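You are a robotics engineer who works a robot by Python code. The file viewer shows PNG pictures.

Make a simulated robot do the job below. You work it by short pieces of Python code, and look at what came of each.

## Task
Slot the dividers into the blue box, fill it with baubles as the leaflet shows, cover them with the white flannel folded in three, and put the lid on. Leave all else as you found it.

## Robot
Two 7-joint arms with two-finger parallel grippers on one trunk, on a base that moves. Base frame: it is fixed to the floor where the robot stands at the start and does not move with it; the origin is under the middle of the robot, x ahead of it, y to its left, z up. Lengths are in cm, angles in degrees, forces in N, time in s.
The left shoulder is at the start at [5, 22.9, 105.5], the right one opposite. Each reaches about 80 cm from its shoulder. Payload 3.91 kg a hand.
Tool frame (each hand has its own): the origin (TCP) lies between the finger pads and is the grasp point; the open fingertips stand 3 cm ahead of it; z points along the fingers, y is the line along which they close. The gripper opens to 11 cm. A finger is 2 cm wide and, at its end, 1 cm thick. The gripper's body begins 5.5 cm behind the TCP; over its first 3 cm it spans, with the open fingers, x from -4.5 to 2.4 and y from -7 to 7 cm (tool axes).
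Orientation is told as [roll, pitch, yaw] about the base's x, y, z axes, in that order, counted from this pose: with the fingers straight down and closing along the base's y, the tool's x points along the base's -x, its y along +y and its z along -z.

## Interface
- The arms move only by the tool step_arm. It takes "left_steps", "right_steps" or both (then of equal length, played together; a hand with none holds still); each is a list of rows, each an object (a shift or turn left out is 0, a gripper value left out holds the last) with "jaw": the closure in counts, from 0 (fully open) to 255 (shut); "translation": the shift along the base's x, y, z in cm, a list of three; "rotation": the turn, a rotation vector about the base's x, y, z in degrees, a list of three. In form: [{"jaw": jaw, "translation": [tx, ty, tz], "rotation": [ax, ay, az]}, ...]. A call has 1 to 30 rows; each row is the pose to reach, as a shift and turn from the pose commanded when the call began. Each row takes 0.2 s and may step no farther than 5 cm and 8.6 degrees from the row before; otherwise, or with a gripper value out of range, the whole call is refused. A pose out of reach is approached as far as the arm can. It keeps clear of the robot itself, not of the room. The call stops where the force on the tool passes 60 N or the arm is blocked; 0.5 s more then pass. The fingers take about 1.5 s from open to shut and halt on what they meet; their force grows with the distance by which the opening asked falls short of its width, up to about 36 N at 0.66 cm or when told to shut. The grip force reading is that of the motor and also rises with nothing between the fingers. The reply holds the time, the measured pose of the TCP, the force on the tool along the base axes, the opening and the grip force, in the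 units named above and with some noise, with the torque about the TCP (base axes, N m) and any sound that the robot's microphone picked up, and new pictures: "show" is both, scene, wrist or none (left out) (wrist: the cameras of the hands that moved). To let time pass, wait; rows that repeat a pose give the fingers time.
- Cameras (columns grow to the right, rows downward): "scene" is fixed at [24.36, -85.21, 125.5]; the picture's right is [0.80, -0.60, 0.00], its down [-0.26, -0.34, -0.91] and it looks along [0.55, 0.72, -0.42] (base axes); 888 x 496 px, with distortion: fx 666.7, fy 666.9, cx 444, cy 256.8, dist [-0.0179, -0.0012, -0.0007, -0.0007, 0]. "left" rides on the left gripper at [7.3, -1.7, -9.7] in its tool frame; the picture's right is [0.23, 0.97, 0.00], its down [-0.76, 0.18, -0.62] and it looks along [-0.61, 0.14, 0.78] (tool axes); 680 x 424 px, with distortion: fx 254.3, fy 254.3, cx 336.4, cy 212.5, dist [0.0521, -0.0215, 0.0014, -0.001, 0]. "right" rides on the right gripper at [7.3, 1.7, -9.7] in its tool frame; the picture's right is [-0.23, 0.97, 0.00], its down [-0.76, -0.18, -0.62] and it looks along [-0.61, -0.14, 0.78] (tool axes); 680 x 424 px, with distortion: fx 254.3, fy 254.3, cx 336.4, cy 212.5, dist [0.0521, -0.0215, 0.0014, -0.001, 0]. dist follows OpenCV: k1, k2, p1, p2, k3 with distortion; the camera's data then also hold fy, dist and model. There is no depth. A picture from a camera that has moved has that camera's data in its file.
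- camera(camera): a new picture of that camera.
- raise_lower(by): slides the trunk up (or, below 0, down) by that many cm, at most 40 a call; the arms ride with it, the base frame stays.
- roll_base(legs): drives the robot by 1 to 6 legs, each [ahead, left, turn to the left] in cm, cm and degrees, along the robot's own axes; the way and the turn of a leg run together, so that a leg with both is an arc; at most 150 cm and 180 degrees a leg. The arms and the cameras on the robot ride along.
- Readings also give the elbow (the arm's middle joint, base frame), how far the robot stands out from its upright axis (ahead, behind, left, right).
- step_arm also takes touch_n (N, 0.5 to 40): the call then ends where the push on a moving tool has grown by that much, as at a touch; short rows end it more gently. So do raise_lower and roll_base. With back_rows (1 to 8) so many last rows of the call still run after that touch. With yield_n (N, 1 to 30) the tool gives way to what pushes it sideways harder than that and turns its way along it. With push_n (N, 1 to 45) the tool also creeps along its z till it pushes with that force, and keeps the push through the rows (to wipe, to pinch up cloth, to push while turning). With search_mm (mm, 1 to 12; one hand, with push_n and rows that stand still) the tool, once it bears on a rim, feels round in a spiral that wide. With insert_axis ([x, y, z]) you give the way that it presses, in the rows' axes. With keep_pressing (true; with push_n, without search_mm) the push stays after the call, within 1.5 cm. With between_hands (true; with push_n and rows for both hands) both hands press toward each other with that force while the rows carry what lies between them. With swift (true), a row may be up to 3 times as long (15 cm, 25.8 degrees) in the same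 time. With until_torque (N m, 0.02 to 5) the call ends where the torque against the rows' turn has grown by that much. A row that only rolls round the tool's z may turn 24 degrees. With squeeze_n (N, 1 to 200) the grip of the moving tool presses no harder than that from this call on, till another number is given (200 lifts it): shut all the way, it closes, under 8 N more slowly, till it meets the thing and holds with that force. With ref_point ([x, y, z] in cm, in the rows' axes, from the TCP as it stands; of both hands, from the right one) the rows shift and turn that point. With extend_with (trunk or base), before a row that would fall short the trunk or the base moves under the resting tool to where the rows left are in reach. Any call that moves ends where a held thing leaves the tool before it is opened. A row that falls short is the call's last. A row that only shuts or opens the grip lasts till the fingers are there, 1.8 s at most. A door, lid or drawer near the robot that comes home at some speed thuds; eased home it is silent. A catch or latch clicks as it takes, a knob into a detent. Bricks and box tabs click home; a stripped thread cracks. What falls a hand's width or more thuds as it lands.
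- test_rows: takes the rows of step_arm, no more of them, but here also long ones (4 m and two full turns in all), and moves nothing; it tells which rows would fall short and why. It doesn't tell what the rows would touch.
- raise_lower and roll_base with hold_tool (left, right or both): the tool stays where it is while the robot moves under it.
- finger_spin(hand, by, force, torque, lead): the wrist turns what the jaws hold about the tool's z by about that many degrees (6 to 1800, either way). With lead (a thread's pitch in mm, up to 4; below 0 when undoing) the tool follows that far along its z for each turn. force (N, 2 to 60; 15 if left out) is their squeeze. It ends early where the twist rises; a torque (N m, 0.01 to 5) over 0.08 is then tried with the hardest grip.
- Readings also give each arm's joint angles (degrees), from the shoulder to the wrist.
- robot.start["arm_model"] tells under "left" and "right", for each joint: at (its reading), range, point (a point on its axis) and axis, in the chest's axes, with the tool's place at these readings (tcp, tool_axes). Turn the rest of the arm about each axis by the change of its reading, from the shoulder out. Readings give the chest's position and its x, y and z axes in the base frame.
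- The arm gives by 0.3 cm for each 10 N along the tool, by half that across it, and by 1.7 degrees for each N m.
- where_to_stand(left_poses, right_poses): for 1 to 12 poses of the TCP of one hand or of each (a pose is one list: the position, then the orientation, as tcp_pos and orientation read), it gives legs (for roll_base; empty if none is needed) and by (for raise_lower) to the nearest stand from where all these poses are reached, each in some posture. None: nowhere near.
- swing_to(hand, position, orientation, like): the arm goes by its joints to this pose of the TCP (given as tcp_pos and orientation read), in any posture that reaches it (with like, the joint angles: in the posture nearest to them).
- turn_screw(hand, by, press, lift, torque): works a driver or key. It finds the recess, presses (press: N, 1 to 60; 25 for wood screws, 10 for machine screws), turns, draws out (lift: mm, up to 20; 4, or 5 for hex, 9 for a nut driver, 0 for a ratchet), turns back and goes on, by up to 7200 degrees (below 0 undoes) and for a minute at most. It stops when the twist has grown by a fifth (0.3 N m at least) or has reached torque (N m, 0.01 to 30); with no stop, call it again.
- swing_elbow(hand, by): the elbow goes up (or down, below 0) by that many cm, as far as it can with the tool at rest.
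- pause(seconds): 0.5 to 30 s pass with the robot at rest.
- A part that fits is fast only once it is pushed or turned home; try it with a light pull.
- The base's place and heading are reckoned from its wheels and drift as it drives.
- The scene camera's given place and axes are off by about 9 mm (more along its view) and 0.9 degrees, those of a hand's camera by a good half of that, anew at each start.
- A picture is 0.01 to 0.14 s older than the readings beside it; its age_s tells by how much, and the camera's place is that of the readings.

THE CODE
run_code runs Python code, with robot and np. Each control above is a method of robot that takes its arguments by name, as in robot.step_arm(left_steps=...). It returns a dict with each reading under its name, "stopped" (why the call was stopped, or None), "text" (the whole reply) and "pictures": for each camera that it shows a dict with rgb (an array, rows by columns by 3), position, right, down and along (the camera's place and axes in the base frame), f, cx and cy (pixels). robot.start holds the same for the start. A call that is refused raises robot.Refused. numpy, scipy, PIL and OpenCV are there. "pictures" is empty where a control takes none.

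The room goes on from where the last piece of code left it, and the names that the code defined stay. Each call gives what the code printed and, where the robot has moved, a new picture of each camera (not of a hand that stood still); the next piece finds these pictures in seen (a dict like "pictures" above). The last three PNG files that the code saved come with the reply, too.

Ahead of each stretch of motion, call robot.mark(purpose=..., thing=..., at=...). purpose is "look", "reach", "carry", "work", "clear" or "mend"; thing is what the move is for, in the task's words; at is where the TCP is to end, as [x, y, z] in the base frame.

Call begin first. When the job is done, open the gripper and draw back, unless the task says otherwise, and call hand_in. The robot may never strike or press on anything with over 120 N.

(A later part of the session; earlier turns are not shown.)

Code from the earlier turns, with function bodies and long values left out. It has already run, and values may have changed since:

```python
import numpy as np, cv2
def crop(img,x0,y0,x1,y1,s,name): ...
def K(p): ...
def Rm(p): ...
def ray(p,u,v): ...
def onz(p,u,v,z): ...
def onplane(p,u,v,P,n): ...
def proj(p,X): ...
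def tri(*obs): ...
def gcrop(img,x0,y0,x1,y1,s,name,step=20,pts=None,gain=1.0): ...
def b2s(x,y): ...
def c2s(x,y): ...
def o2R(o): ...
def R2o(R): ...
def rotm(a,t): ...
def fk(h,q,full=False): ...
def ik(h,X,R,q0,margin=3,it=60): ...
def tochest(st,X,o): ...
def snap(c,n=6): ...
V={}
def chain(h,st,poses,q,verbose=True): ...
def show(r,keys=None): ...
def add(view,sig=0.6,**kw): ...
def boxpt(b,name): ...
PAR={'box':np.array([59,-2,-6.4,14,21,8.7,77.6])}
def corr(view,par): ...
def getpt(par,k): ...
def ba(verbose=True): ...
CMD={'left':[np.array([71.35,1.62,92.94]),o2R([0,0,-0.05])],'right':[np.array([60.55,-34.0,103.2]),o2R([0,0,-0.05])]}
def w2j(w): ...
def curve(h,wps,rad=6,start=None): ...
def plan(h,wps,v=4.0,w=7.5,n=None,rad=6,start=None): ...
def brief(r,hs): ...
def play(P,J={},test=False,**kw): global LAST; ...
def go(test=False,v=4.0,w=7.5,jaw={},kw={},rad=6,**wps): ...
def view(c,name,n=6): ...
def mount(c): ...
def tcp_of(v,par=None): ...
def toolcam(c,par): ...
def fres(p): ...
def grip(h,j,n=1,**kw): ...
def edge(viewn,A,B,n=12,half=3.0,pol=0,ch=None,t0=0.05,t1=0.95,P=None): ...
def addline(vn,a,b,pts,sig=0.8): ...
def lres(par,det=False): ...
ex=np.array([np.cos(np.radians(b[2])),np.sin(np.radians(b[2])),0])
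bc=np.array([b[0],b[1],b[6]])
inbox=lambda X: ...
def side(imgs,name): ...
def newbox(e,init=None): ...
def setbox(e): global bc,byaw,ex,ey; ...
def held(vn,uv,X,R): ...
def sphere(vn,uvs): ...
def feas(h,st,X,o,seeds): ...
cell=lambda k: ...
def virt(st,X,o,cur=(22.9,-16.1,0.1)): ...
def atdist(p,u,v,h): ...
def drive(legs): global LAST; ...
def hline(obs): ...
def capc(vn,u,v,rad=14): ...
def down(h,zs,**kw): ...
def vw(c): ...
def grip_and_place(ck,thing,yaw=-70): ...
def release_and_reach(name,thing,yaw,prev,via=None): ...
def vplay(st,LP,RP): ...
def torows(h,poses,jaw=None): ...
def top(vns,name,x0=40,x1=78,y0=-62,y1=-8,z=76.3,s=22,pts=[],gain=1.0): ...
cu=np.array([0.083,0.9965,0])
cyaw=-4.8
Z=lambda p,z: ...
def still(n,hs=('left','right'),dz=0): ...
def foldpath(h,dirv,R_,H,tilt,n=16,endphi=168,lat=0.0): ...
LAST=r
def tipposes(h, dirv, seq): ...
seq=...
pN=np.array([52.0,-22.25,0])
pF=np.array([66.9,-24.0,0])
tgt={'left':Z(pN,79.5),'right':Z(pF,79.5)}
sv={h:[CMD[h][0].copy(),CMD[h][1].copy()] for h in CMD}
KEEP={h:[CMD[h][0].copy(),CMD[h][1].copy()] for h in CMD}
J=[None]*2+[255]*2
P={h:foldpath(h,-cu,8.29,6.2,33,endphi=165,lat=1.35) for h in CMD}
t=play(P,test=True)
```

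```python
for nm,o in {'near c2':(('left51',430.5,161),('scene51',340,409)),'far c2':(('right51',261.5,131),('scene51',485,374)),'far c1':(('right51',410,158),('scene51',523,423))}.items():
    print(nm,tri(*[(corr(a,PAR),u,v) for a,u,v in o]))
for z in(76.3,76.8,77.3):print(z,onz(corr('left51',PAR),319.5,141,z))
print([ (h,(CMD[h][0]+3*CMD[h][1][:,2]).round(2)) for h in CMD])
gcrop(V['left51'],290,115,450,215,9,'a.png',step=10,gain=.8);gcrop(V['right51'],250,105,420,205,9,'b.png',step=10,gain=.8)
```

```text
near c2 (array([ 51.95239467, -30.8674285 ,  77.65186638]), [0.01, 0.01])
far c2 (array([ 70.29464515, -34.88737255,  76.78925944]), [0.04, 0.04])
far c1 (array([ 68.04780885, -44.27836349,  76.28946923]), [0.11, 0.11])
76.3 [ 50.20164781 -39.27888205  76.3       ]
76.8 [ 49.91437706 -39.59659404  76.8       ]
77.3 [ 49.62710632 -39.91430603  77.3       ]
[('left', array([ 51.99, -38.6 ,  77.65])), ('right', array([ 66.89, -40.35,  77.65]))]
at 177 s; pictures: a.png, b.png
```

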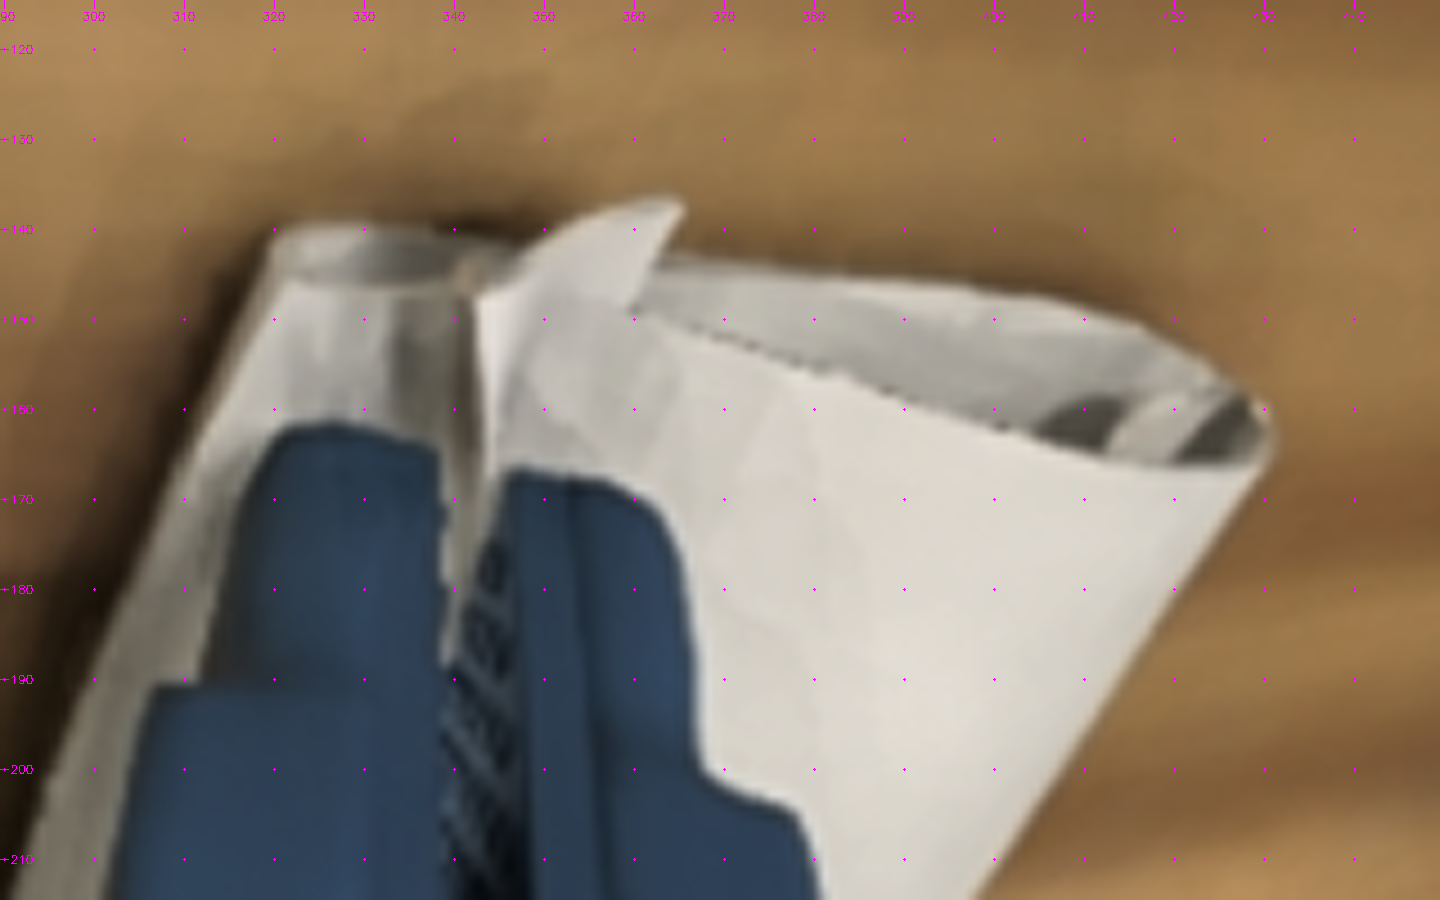

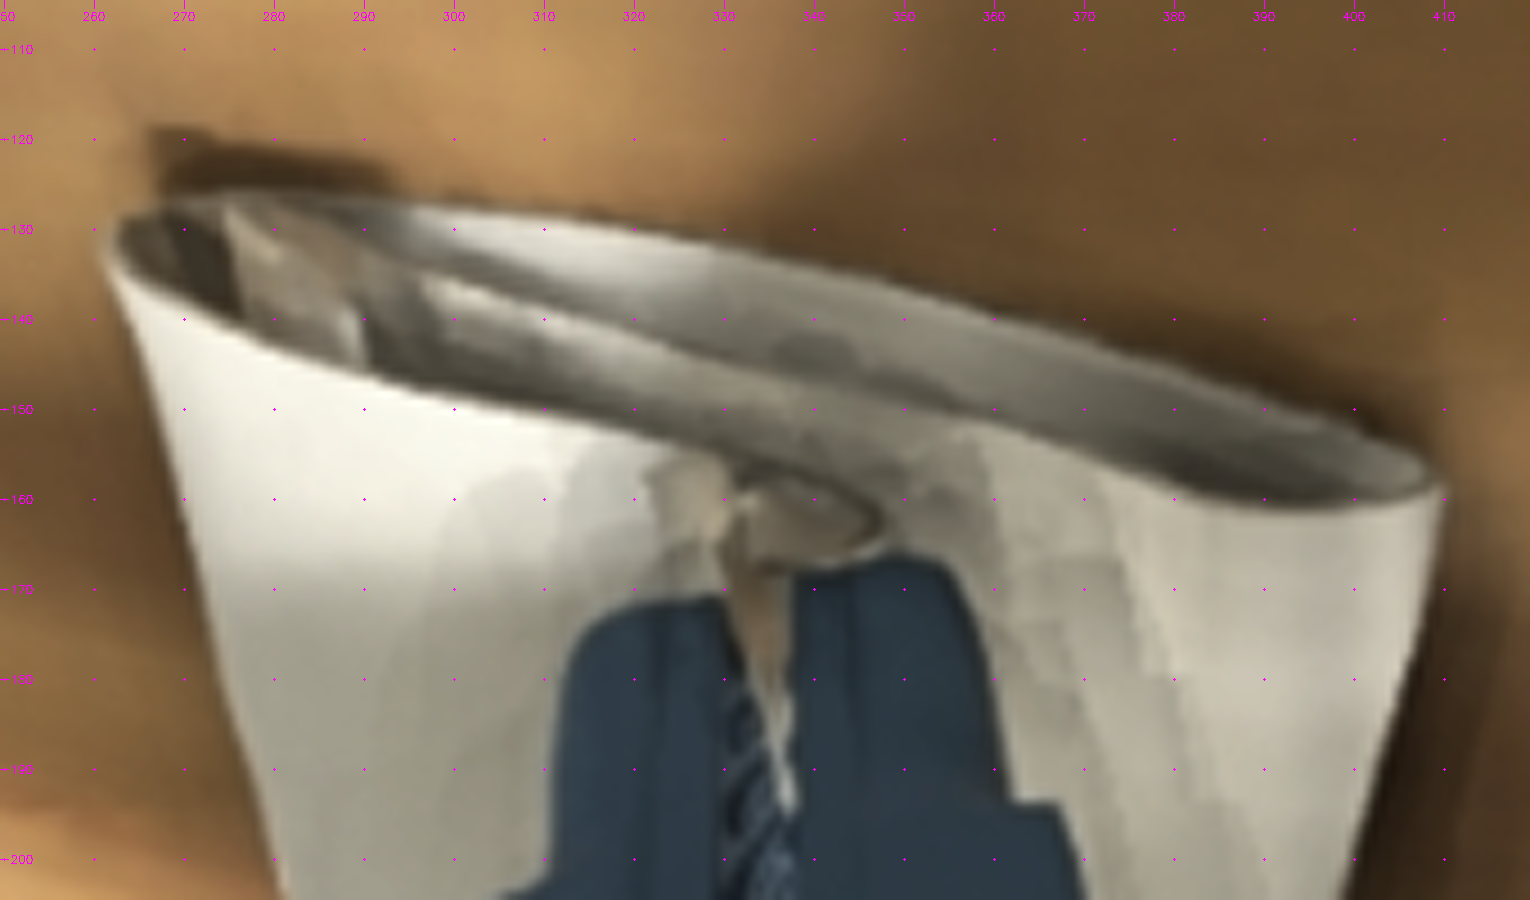

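```python
pu=np.array([0.24,0.971,0]);D={'left':pu*0.9,'right':pu*1.9}
P={h:[(CMD[h][0]+D[h]*a+[0,0,z],CMD[h][1]) for a,z in((0.2,0.7),(0.6,1.4),(1.0,1.4),(1.1,0.7),(1.0,0.1))] for h in CMD}
robot.mark(purpose='work',thing='white flannel',at=[float(a) for a in P['right'][-1][0]])
r=play(P)
view('right','right52');view('left','left52');view('scene','scene52')
gcrop(V['left52'],290,105,450,205,6,'a.png',step=10,gain=.8);gcrop(V['right52'],250,105,430,205,6,'b.png',step=10,gain=.8);side(['a.png','b.png'],'a.png')
gcrop(V['scene52'],280,330,540,496,5,'b.png',step=20,gain=0.8)
top(['left52','right52'],'c.png',x0=44,x1=72,s=18,z=76.7,gain=0.6)
```

```text
t 178.6 stopped: None
  left [52.1, -39.48, 80.17] [32.7, 0.2, -4.7] F [1.3, 0.0, 0.2] T [-0.02, 0.0, -0.05] w 0.24 g 5.2 q [90.3, -20.7, -107.9, 73.4, 98.7, -105.4, 95.2] el [54.42, -21.08, 104.62]
  right [67.48, -40.12, 80.05] [-32.7, 0.1, 175.2] F [-1.4, 0.3, 0.4] T [0.01, 0.05, 0.02] w 0.25 g 9.3 q [77.0, 38.5, -88.2, 92.3, -77.9, 59.2, 45.0] el [44.82, -71.29, 99.54]
  > left joints allow a turn about the tool's z of: [260.0, -70.0]
  > right joints allow a turn about the tool's z of: [130.0, -210.0]
at 179 s; pictures: scene, right, left, b.png, c.png
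```

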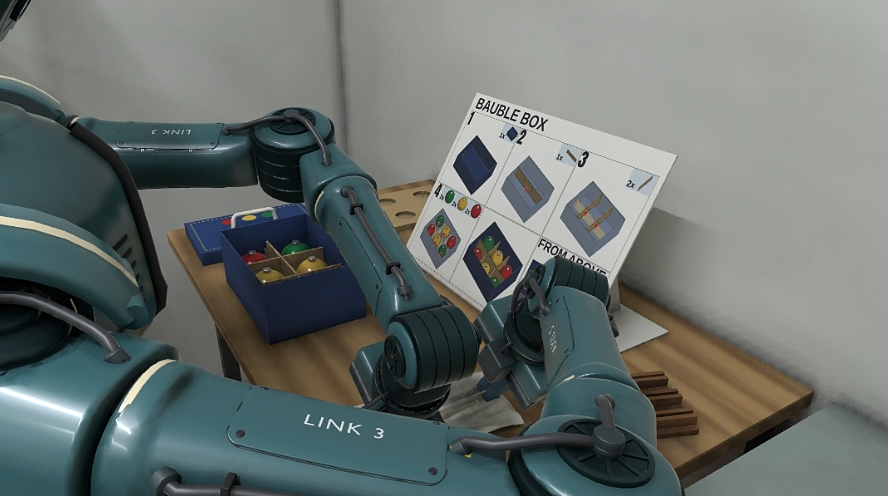

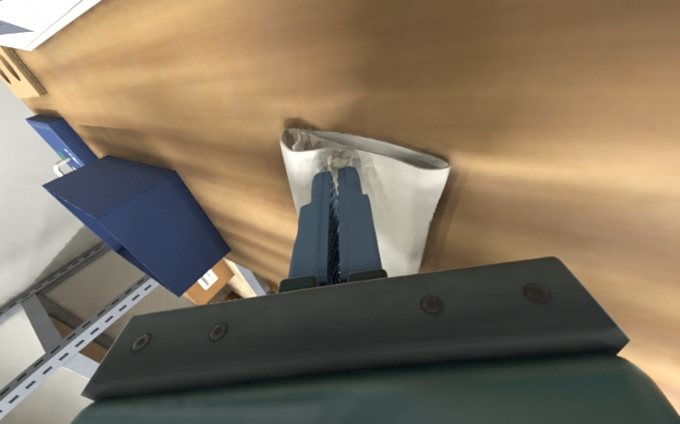

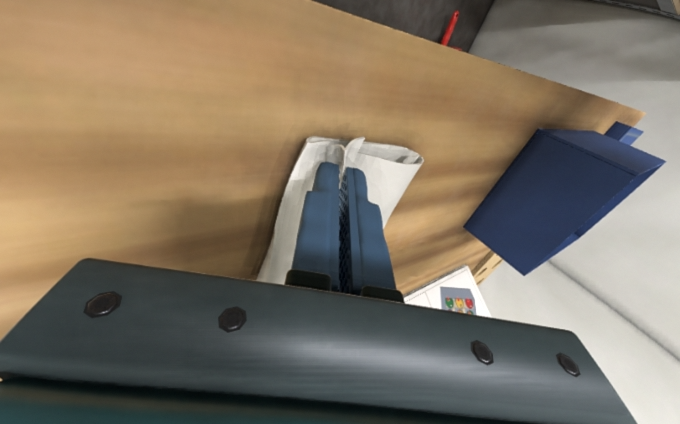

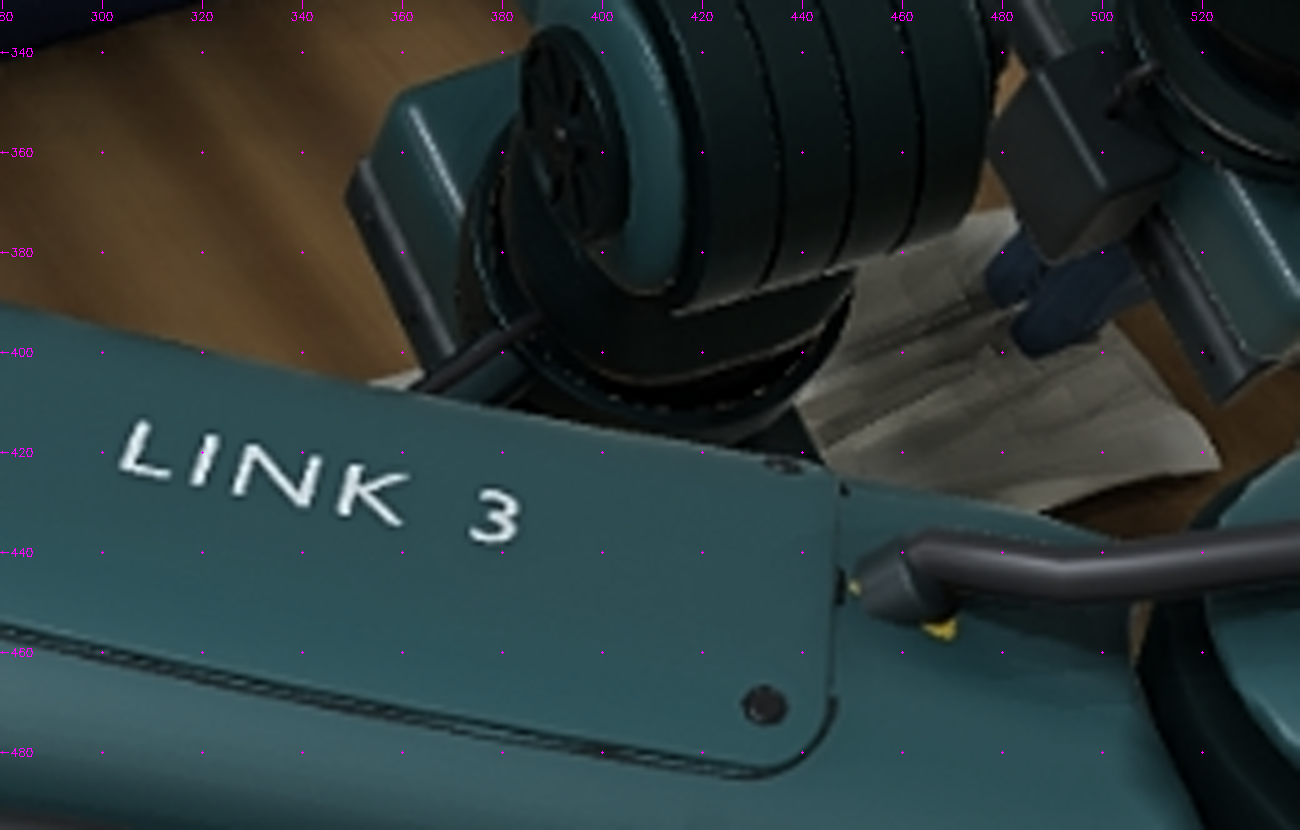

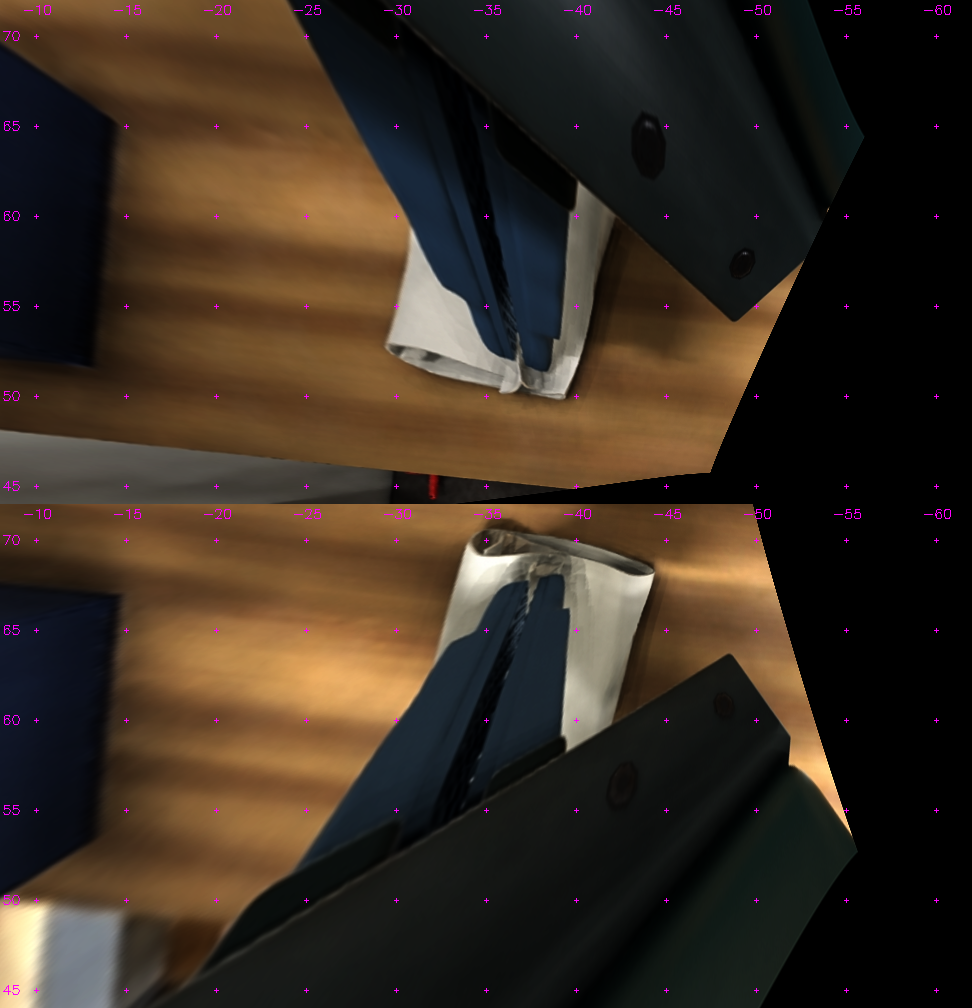

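```python
P={h:[(CMD[h][0]+[0,0,0.3],CMD[h][1])]*2 for h in CMD};J=[None,w2j(2.2)]
r=play(P,{'left':J,'right':J})
view('right','right53');view('left','left53');view('scene','scene53')
gcrop(V['left53'],270,105,450,255,7,'a.png',step=10,gain=.7);gcrop(V['right53'],260,105,460,255,7,'b.png',step=10,gain=.7)
top(['left53','right53'],'c.png',x0=44,x1=72,s=18,z=77.5,gain=0.6)
```

```text
t 179.4 stopped: None
  left [51.99, -39.38, 80.46] [33.1, -0.1, -4.7] F [-0.4, 0.1, 0.6] T [-0.01, 0.01, -0.01] w 2.16 g 0.0 q [90.6, -20.9, -107.7, 73.5, 98.8, -106.0, 95.4] el [54.01, -21.25, 104.69]
  right [67.55, -40.11, 80.49] [-33.1, -0.3, 175.2] F [-0.1, 0.2, 0.4] T [-0.03, -0.03, -0.02] w 2.17 g 0.1 q [77.2, 38.4, -87.9, 92.1, -77.3, 59.7, 45.0] el [44.93, -71.06, 99.58]
  > left joints allow a turn about the tool's z of: [260.0, -70.0]
  > right joints allow a turn about the tool's z of: [130.0, -210.0]
at 179 s; pictures: scene, right, left, a.png, b.png, c.png
```

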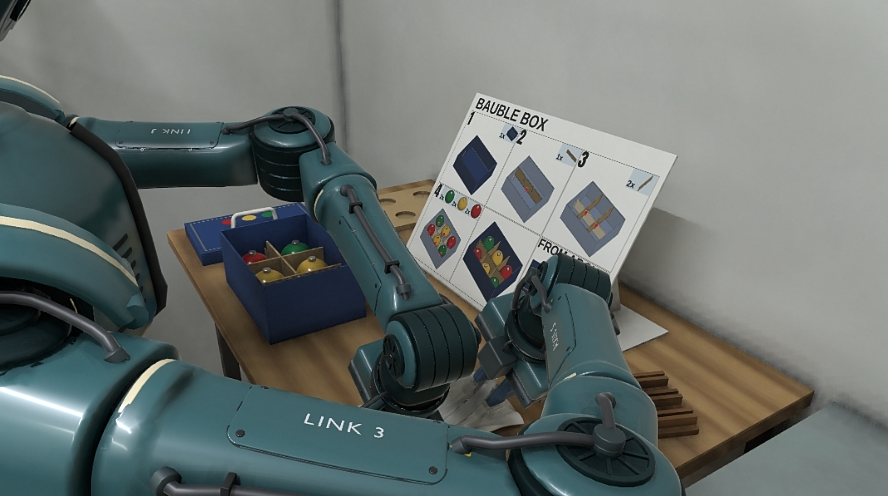

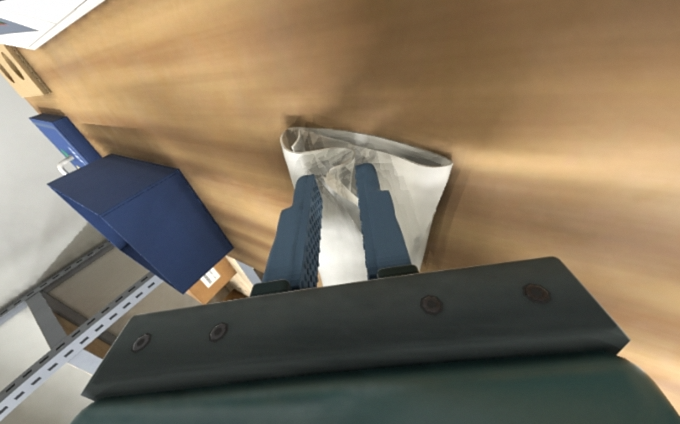

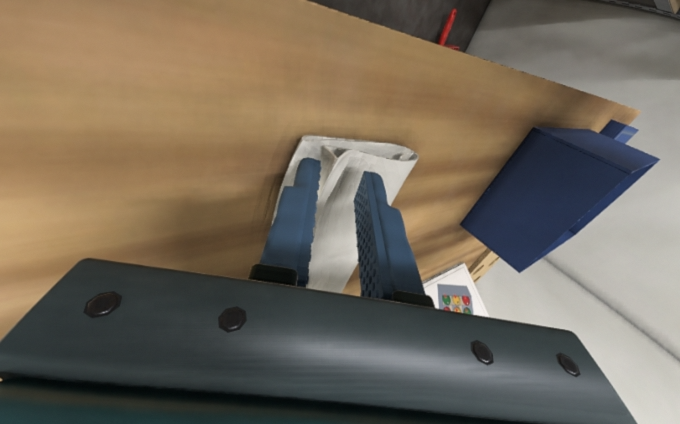

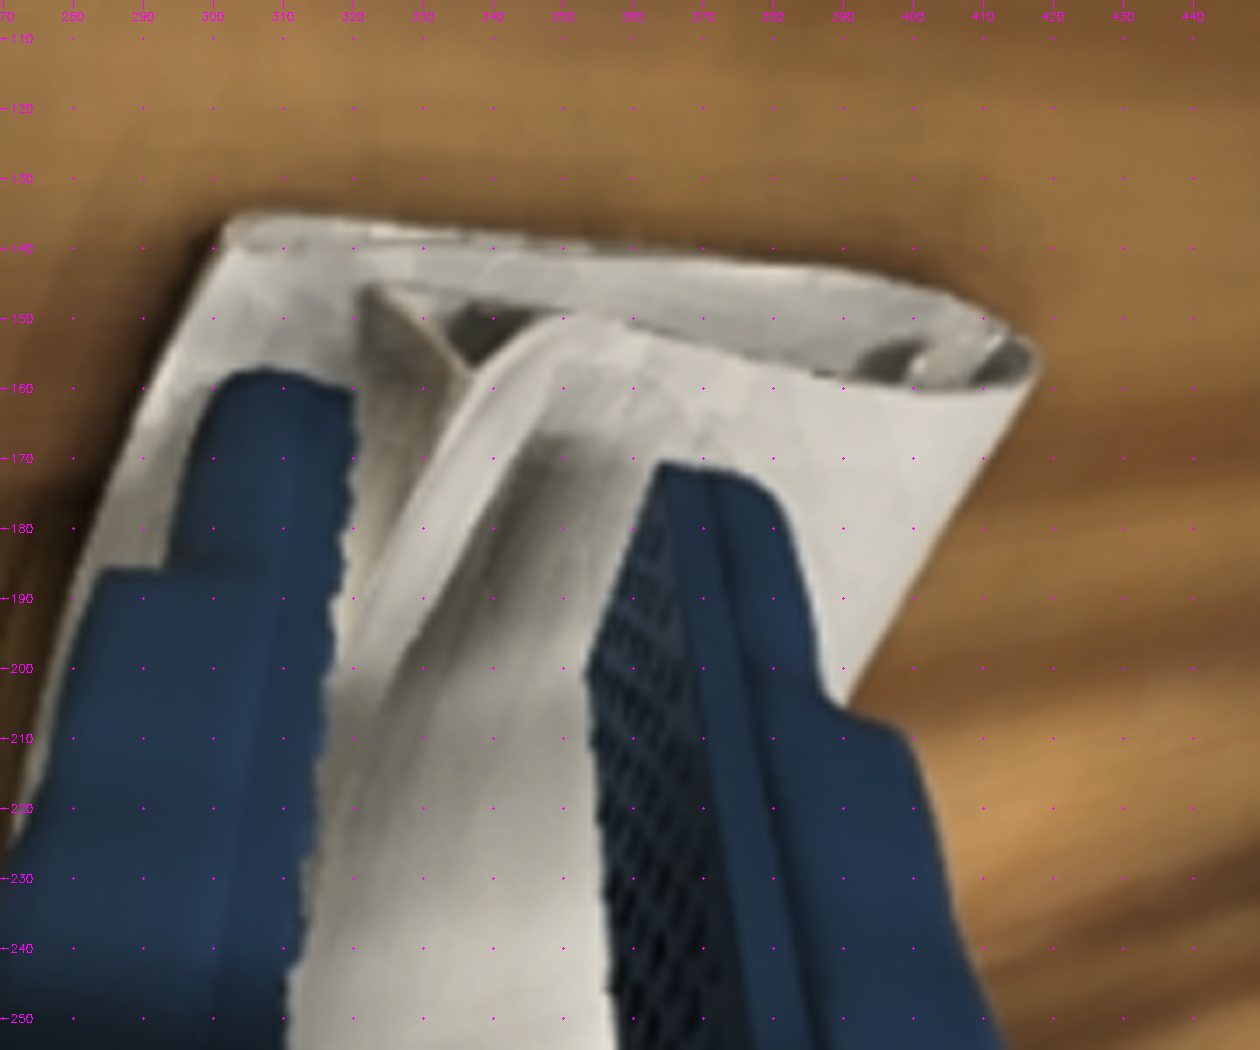

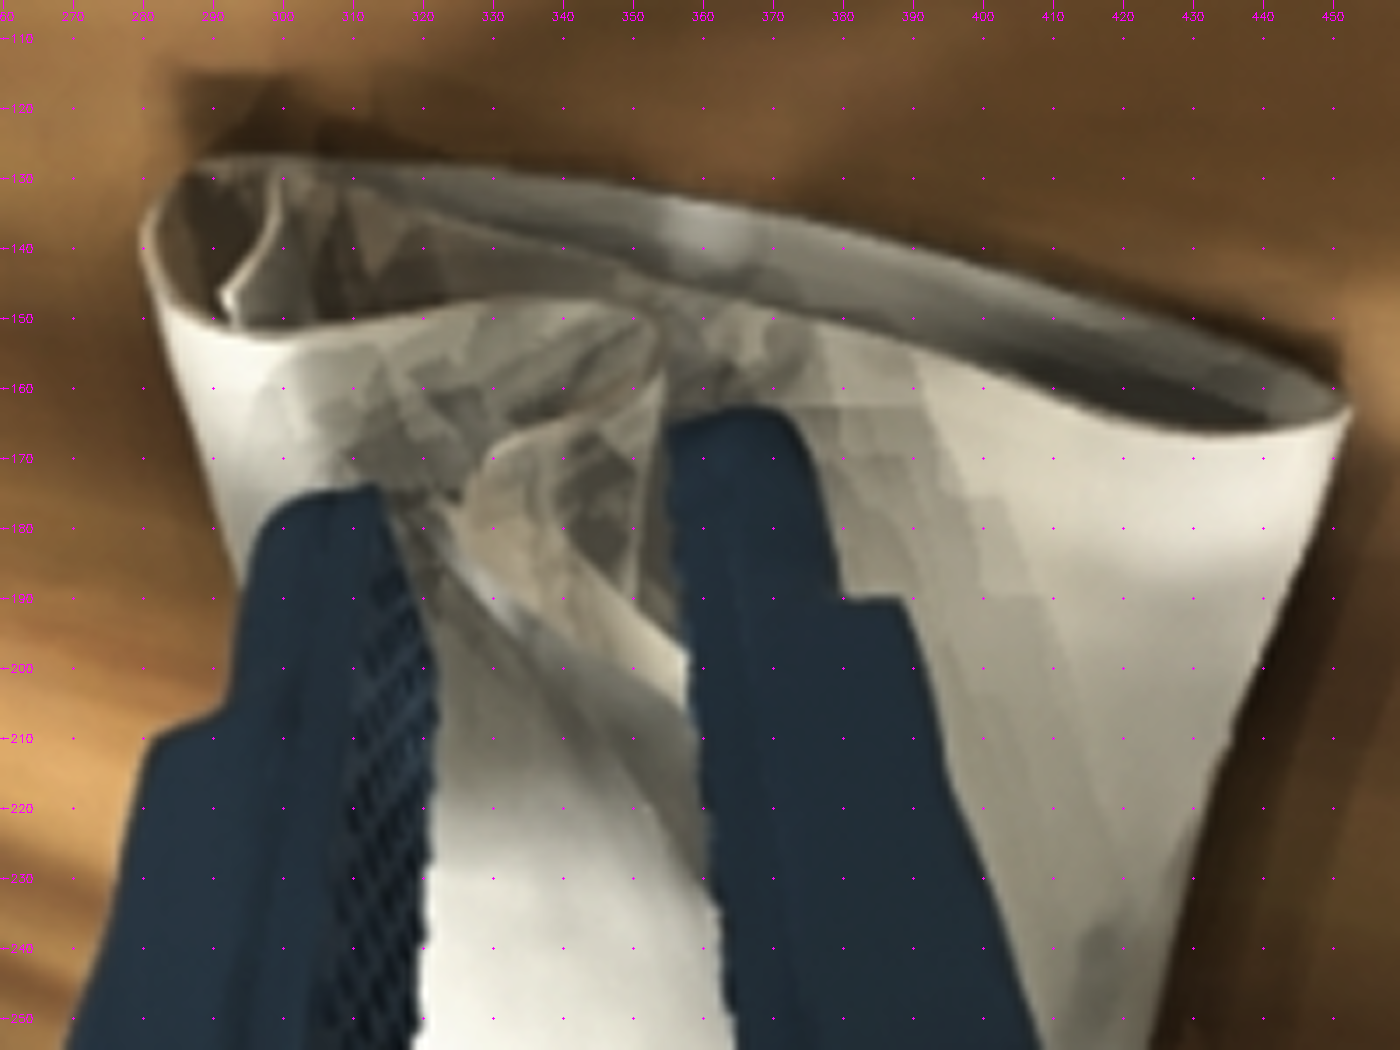

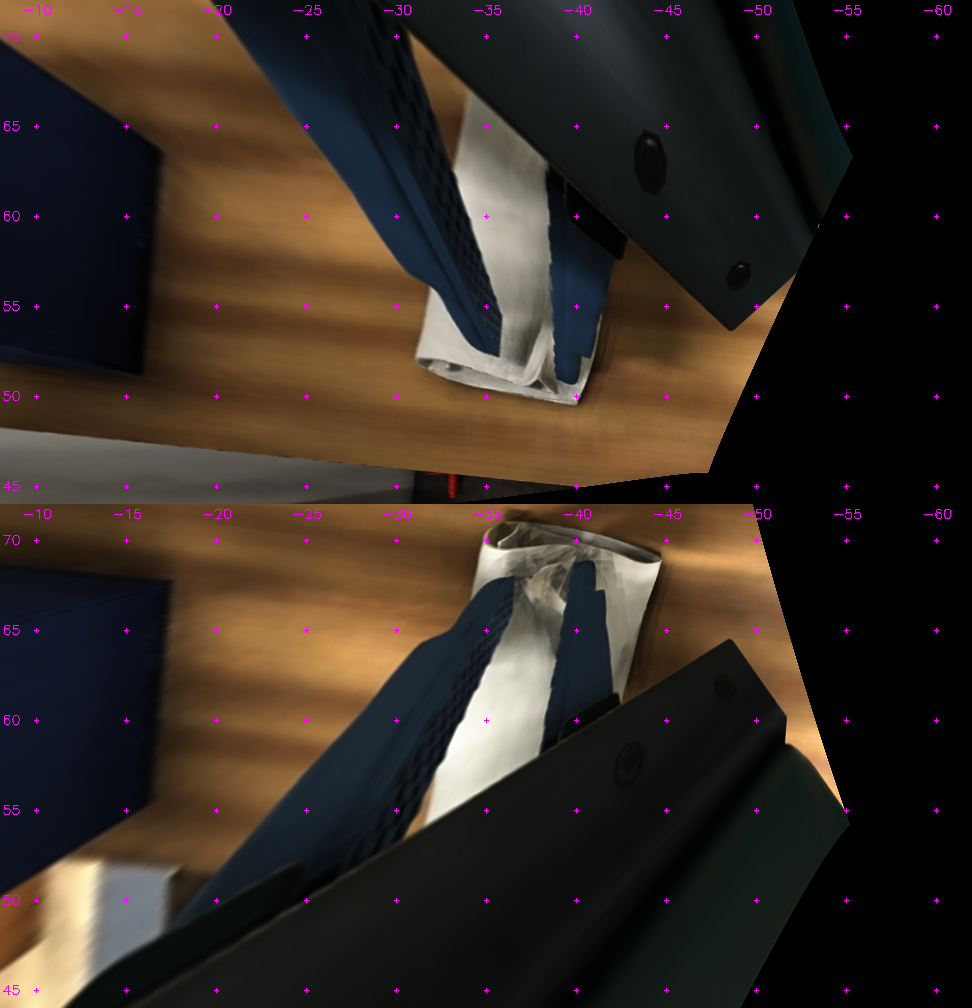

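```python
def tipposes2(h,dirv,seq,yaw0,yaw1):
    X0,Rc=CMD[h];tip0=X0+3*Rc[:,2];out=[];n=len(seq)
    for i,(s,z,t) in enumerate(seq):
        y=yaw0+(yaw1-yaw0)*min(1,(i+1)/4);Rv=o2R([0,0,y+(180 if h=='right' else 0)])
        dv=np.array([np.sin(np.radians(y)),-np.cos(np.radians(y)),0]);Rn=rotm(np.cross([0,0,1.],dv),np.radians(t))@Rv
        tip=tip0+dirv*s;tip[2]=z;out.append((tip-3*Rn[:,2],Rn))
    return out
sL=[(0,78.5,26),(0,78.5,19),(0,78.2,12),(0,77.8,5),(0.2,77.45,0),(0.8,77.35,0),(1.6,77.35,0),(2.4,77.35,0),(3.2,77.3,0),(4.0,77.25,0),(4.7,77.25,0),(5.0,78.0,0),(4.2,79.2,0),(2.6,79.6,0),(1.5,79.6,0)]
sR=[(0,78.6,26),(0,78.7,19),(0,78.5,12),(0,78.1,5),(0.3,77.75,0),(1.2,77.6,0),(2.4,77.55,0),(3.6,77.5,0),(4.8,77.4,0),(6.0,77.35,0),(7.2,77.35,0),(7.8,78.1,0),(7.2,79.2,0),(5.6,79.6,0),(4.5,79.6,0)]
P={'left':tipposes2('left',-pu,sL,cyaw,-14),'right':tipposes2('right',-pu,sR,cyaw,-14)}
J=[w2j(4.0)]*12+[w2j(3.2)]*3
t=play(P,test=True)
if 'every row' in t['text']:
    robot.mark(purpose='work',thing='white flannel',at=[float(a) for a in P['right'][-1][0]])
    r=play(P,{'left':J,'right':J})
    view('right','right54');view('left','left54');view('scene','scene54')
    gcrop(V['left54'],240,70,540,290,4,'a.png',step=20,gain=.7);gcrop(V['right54'],140,70,440,290,4,'b.png',step=20,gain=.7)
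    top(['left54','right54'],'c.png',x0=44,x1=74,y0=-55,y1=-20,s=22,z=76.8,gain=0.6)
```

```text
every row is in reach
t 182.8 stopped: None
  left [51.9, -39.39, 82.54] [-0.3, 0.3, -14.1] F [-0.1, -0.2, 0.2] T [-0.03, 0.0, -0.02] w 3.15 g 0.0 q [89.3, 1.2, -97.1, 100.5, 88.2, -82.9, 92.0] el [58.14, -9.78, 105.21]
  right [66.36, -42.77, 82.47] [-0.1, -0.2, 166.2] F [1.1, -0.4, -0.6] T [-0.02, -0.01, -0.01] w 3.16 g 0.1 q [91.4, 28.3, -99.6, 92.5, -88.9, 81.1, 71.2] el [49.02, -66.64, 106.01]
  > left joints allow a turn about the tool's z of: [260.0, -80.0]
  > right joints allow a turn about the tool's z of: [100.0, -240.0]
at 183 s; pictures: scene, right, left, a.png, b.png, c.png
```

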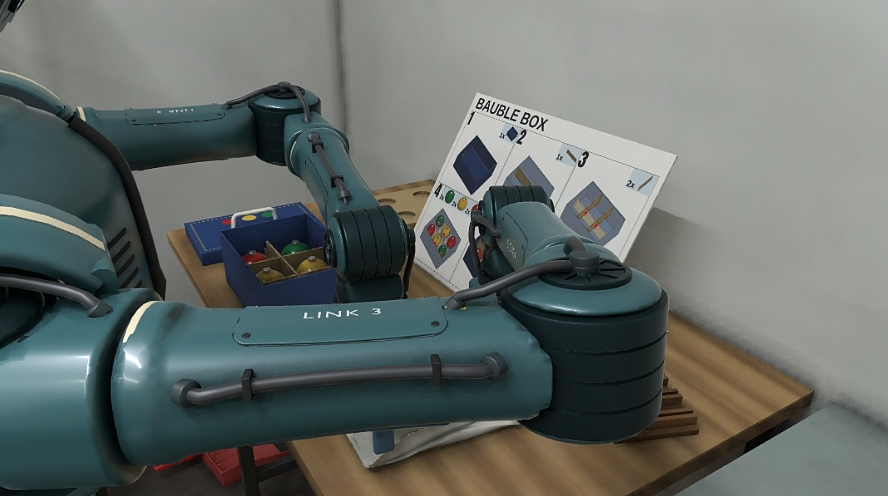

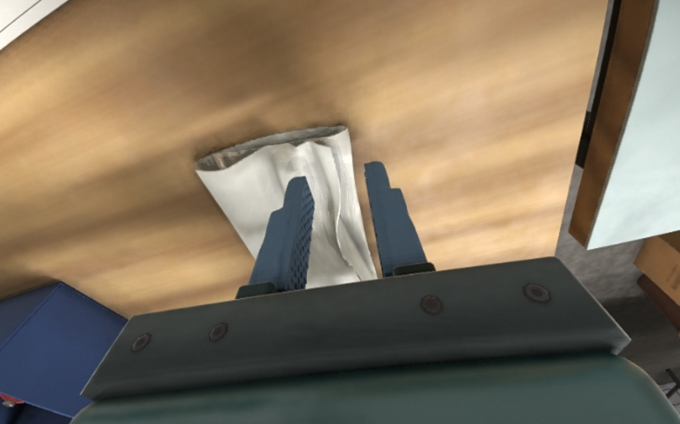

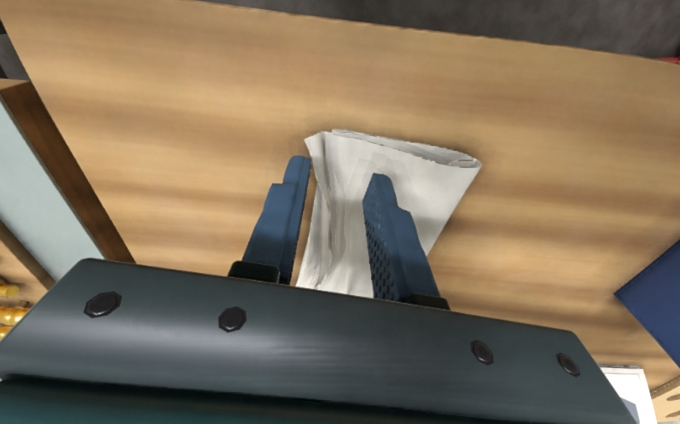

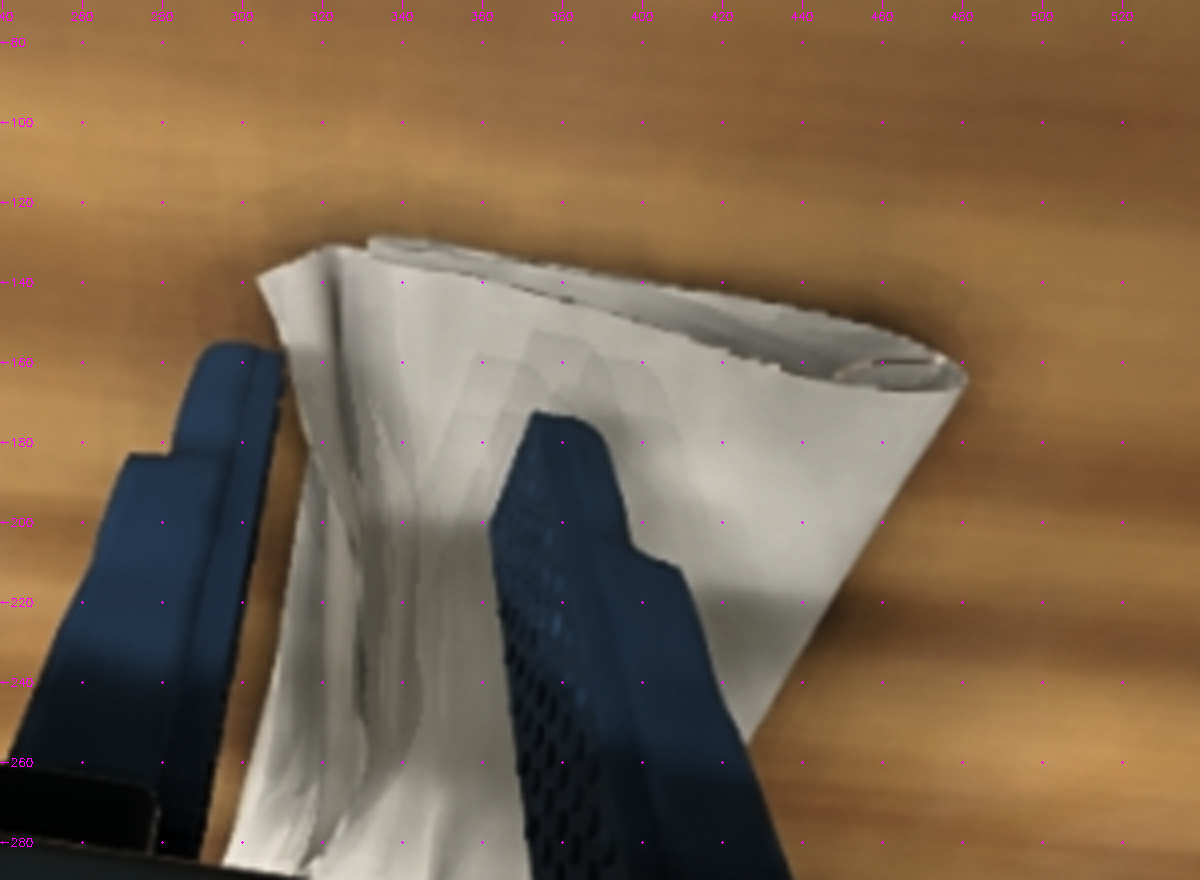

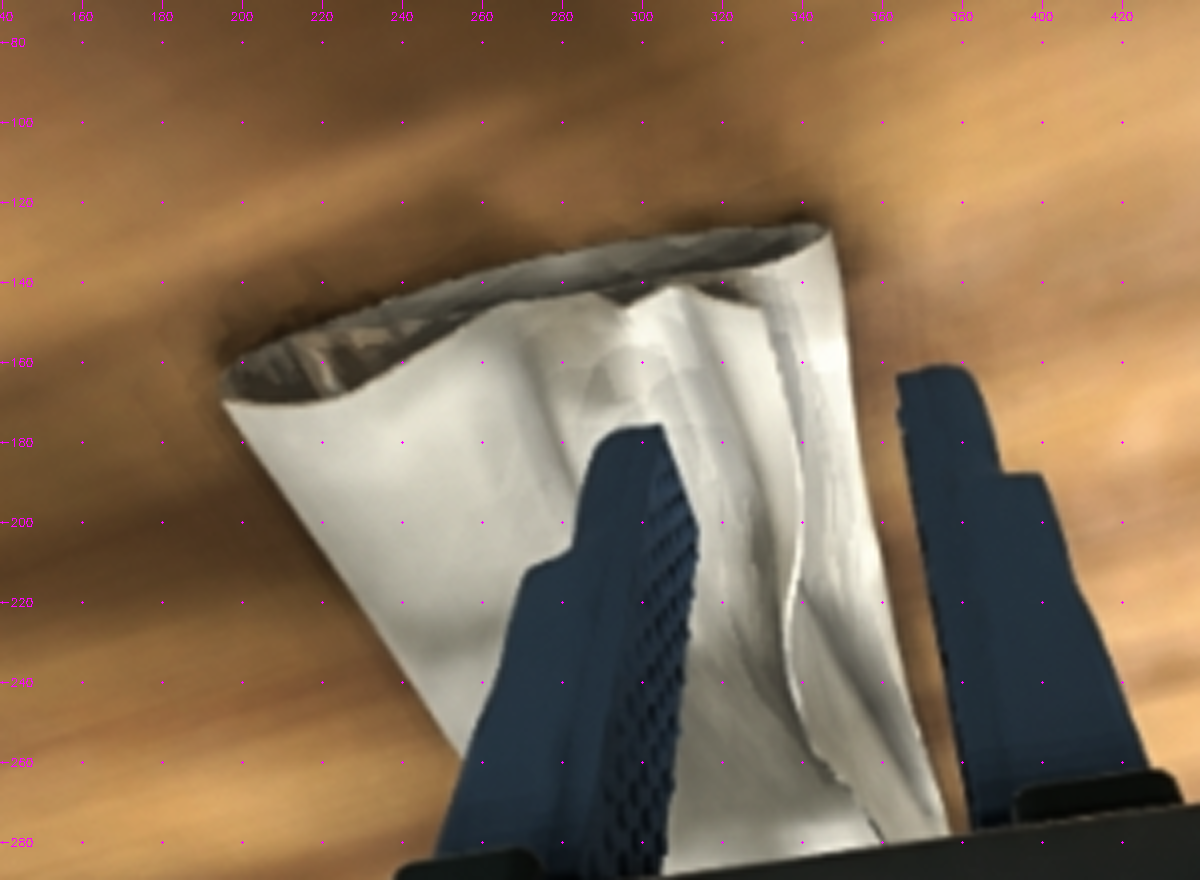

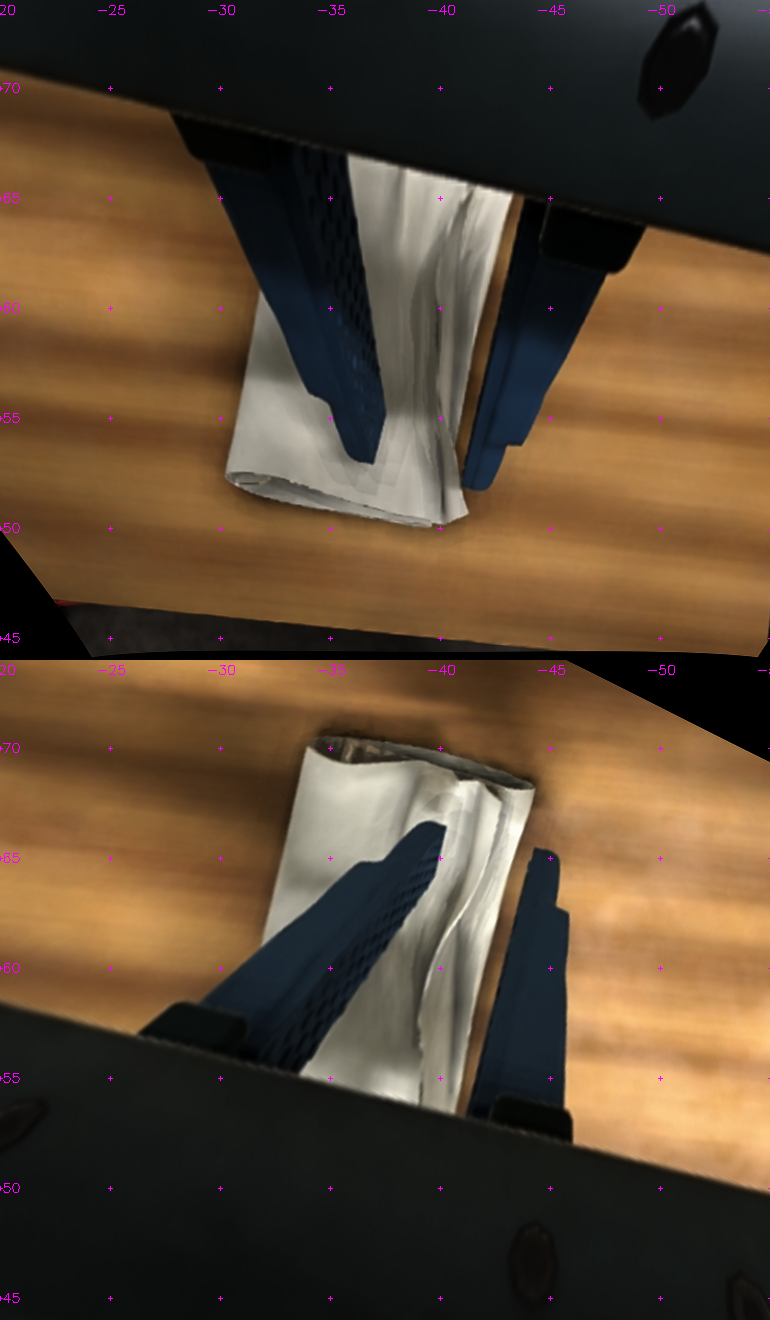

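```python
pw=np.array([0.971,-0.24,0])
def pair(c,yaw,z,tilt=0,sep=14.8):
    a=np.radians(yaw);w_=np.array([np.cos(a),np.sin(a),0]);dv=np.array([np.sin(a),-np.cos(a),0]);out={}
    for h,s in(('left',-1),('right',1)):
        Rn=rotm(np.cross([0,0,1.],dv),np.radians(tilt))@o2R([0,0,yaw+(180 if h=='right' else 0)])
        tip=Z(np.array(c[:2],float)+w_[:2]*s*sep/2,z);out[h]=(tip-3*Rn[:,2],Rn)
    return out
yb=byaw-90
seq=[pair([59.3,-40.8],-14,77),pair([60,-38],-14,90),pair([60,-25],-45,95),pair([61,-10],-80,95),pair(bc+ex*4,yb,95),pair(bc+ex*4,yb,91),pair(bc-ex*0,yb,88),pair(bc-ex*3.8,yb,83.5,15)]
cp=LAST['chest position'];print(cp)
for st in((cp[0],cp[1],-6.6),(21,-20,-6.6),(21.4,-15.3,-6.6),(22,-18,0),(23,-15,0)):
    print(st);s2=seq if st[1]<-25 else seq[2:]
    vplay(st,[(s['left'][0],s['left'][1]) for s in s2],[(s['right'][0],s['right'][1]) for s in s2])
```

```text
[19.99, -27.28, 105.73]
(19.99, -27.28, -6.6)
right hand would fall short: row 5, 6, 7, 8 (row 5: joint 2 at its end (1 is at the shoulder); short by 3.8 cm and 7.0 degrees; no clear posture reaches the last pose from here; it does with the base 7.1 cm ahead and 7.1 to the left and the trunk moved by 15.0; with extend_with the robot looks for a place from which the rows are in reach)
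(21, -20, -6.6)
right hand would fall short: row 6 (row 6: the arm would meet the robot's body; short by 4.4 cm and 11.0 degrees; the last pose is in reach with the trunk moved by 10.0 cm; with extend_with the robot looks for a place from which the rows are in reach)
(21.4, -15.3, -6.6)
right hand would fall short: row 6 (row 6: the arm would meet the robot's body; short by 2.6 cm and 6.0 degrees; the last pose is in reach with the trunk moved by 10.0 cm; with extend_with the robot looks for a place from which the rows are in reach)
(22, -18, 0)
right hand would fall short: row 6 (row 6: the arm would meet the robot's body; short by 3.1 cm and 7.0 degrees; another posture of the arm reaches the last pose; with extend_with the robot looks for a place from which the rows are in reach)
(23, -15, 0)
right hand would fall short: row 6 (row 6: joint 7 at its end (1 is at the shoulder); short by 2.2 cm and 5.0 degrees; the last pose is in reach with the trunk moved by 15.0 cm; with extend_with the robot looks for a place from which the rows are in reach)
at 183 s; pictures: scene
```

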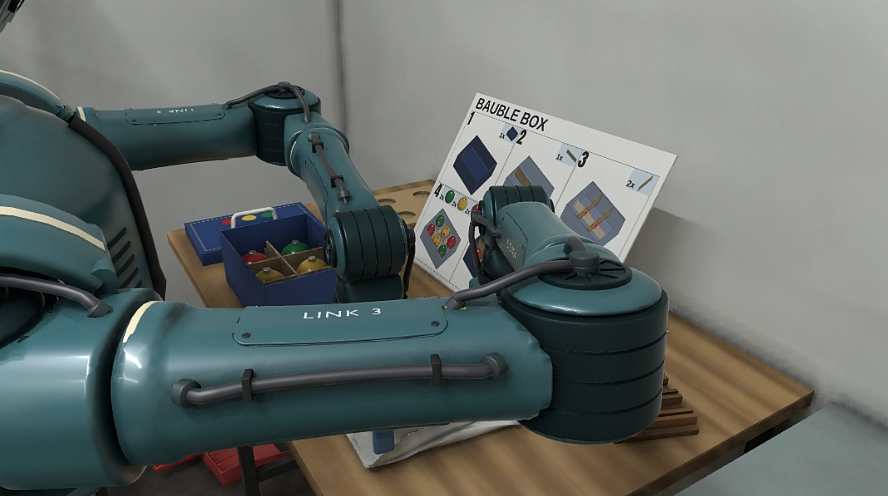

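```python
for st in((12,-9,-6.6),(14,-8,-6.6),(14,-11,-6.6),(16,-6,-6.6)):
    print(st);c0=np.array([65,-38,0])+[st[0]-20,st[1]+27.28,0]
    s2=[pair(c0,-35,95),pair([61,-10],-70,95),pair(bc+ex*4.5,yb,95),pair(bc+ex*4.5,yb,91),pair(bc-ex*0,yb,88),pair(bc-ex*3.8,yb,83.5,15),pair(bc-ex*3.8,yb,83,0),pair(bc-ex*3.8,yb,92,0)]
    vplay(st,[(s['left'][0],s['left'][1]) for s in s2],[(s['right'][0],s['right'][1]) for s in s2])
s2=[pair([59.3,-40.8],-14,77),pair([60,-37],-14,85),pair([65,-38],-35,95)]
play({h:[s[h] for s in s2] for h in CMD},test=True);
```

```text
(12, -9, -6.6)
every row is in reach
(14, -8, -6.6)
every row is in reach
(14, -11, -6.6)
every row is in reach
(16, -6, -6.6)
every row is in reach
every row is in reach
at 183 s; pictures: scene
```

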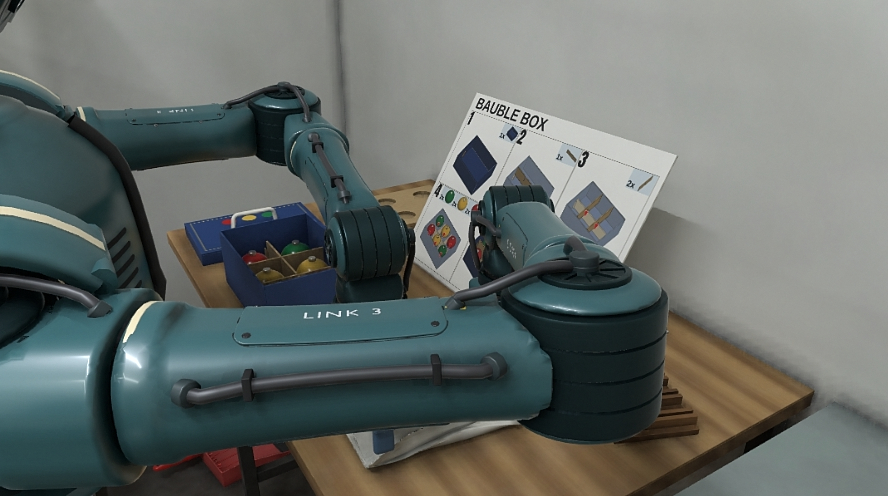

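```python
def tippose(h,xy,z,yaw,tilt):
    a=np.radians(yaw);dv=np.array([np.sin(a),-np.cos(a),0]);Rn=rotm(np.cross([0,0,1.],dv),np.radians(tilt))@o2R([0,0,yaw+(180 if h=='right' else 0)])
    return Z(xy,z)-3*Rn[:,2],Rn
G={'left':[52.45,-39.35],'right':[66.2,-42.3]}
P={h:[tippose(h,G[h],z,-14.5,t) for z,t in((79.2,2),(78.4,4),(77.5,4),(76.8,4))] for h in CMD}
t=play(P,test=True)
if 'every row' in t['text']:
    robot.mark(purpose='reach',thing='white flannel',at=[66.2,-42.3,79.3])
    r=play(P,{'left':w2j(3.8),'right':w2j(3.6)})
    KEEP={h:[CMD[h][0].copy(),CMD[h][1].copy()] for h in CMD}
    view('right','right55');view('left','left55')
    gcrop(V['left55'],240,70,540,290,3,'a.png',step=20,gain=.7);gcrop(V['right55'],140,70,440,290,3,'b.png',step=20,gain=.7);side(['a.png','b.png'],'c.png')
```

```text
every row is in reach
t 184.0 stopped: None
  left [52.27, -39.69, 79.61] [4.0, 0.2, -14.5] F [0.2, 0.4, -0.2] T [0.0, -0.01, -0.02] w 3.76 g 0.0 q [87.4, -2.6, -100.5, 95.4, 86.6, -83.9, 90.6] el [57.77, -12.17, 104.22]
  right [66.43, -42.49, 79.69] [-4.1, 0.0, 165.8] F [-0.1, 0.1, 0.5] T [-0.02, 0.01, 0.03] w 3.58 g 0.0 q [87.7, 29.9, -99.8, 93.3, -91.3, 75.5, 71.3] el [48.56, -67.57, 104.22]
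  > left joints allow a turn about the tool's z of: [260.0, -80.0]
  > right joints allow a turn about the tool's z of: [100.0, -240.0]
at 184 s; pictures: scene, right, left, a.png, b.png, c.png
```

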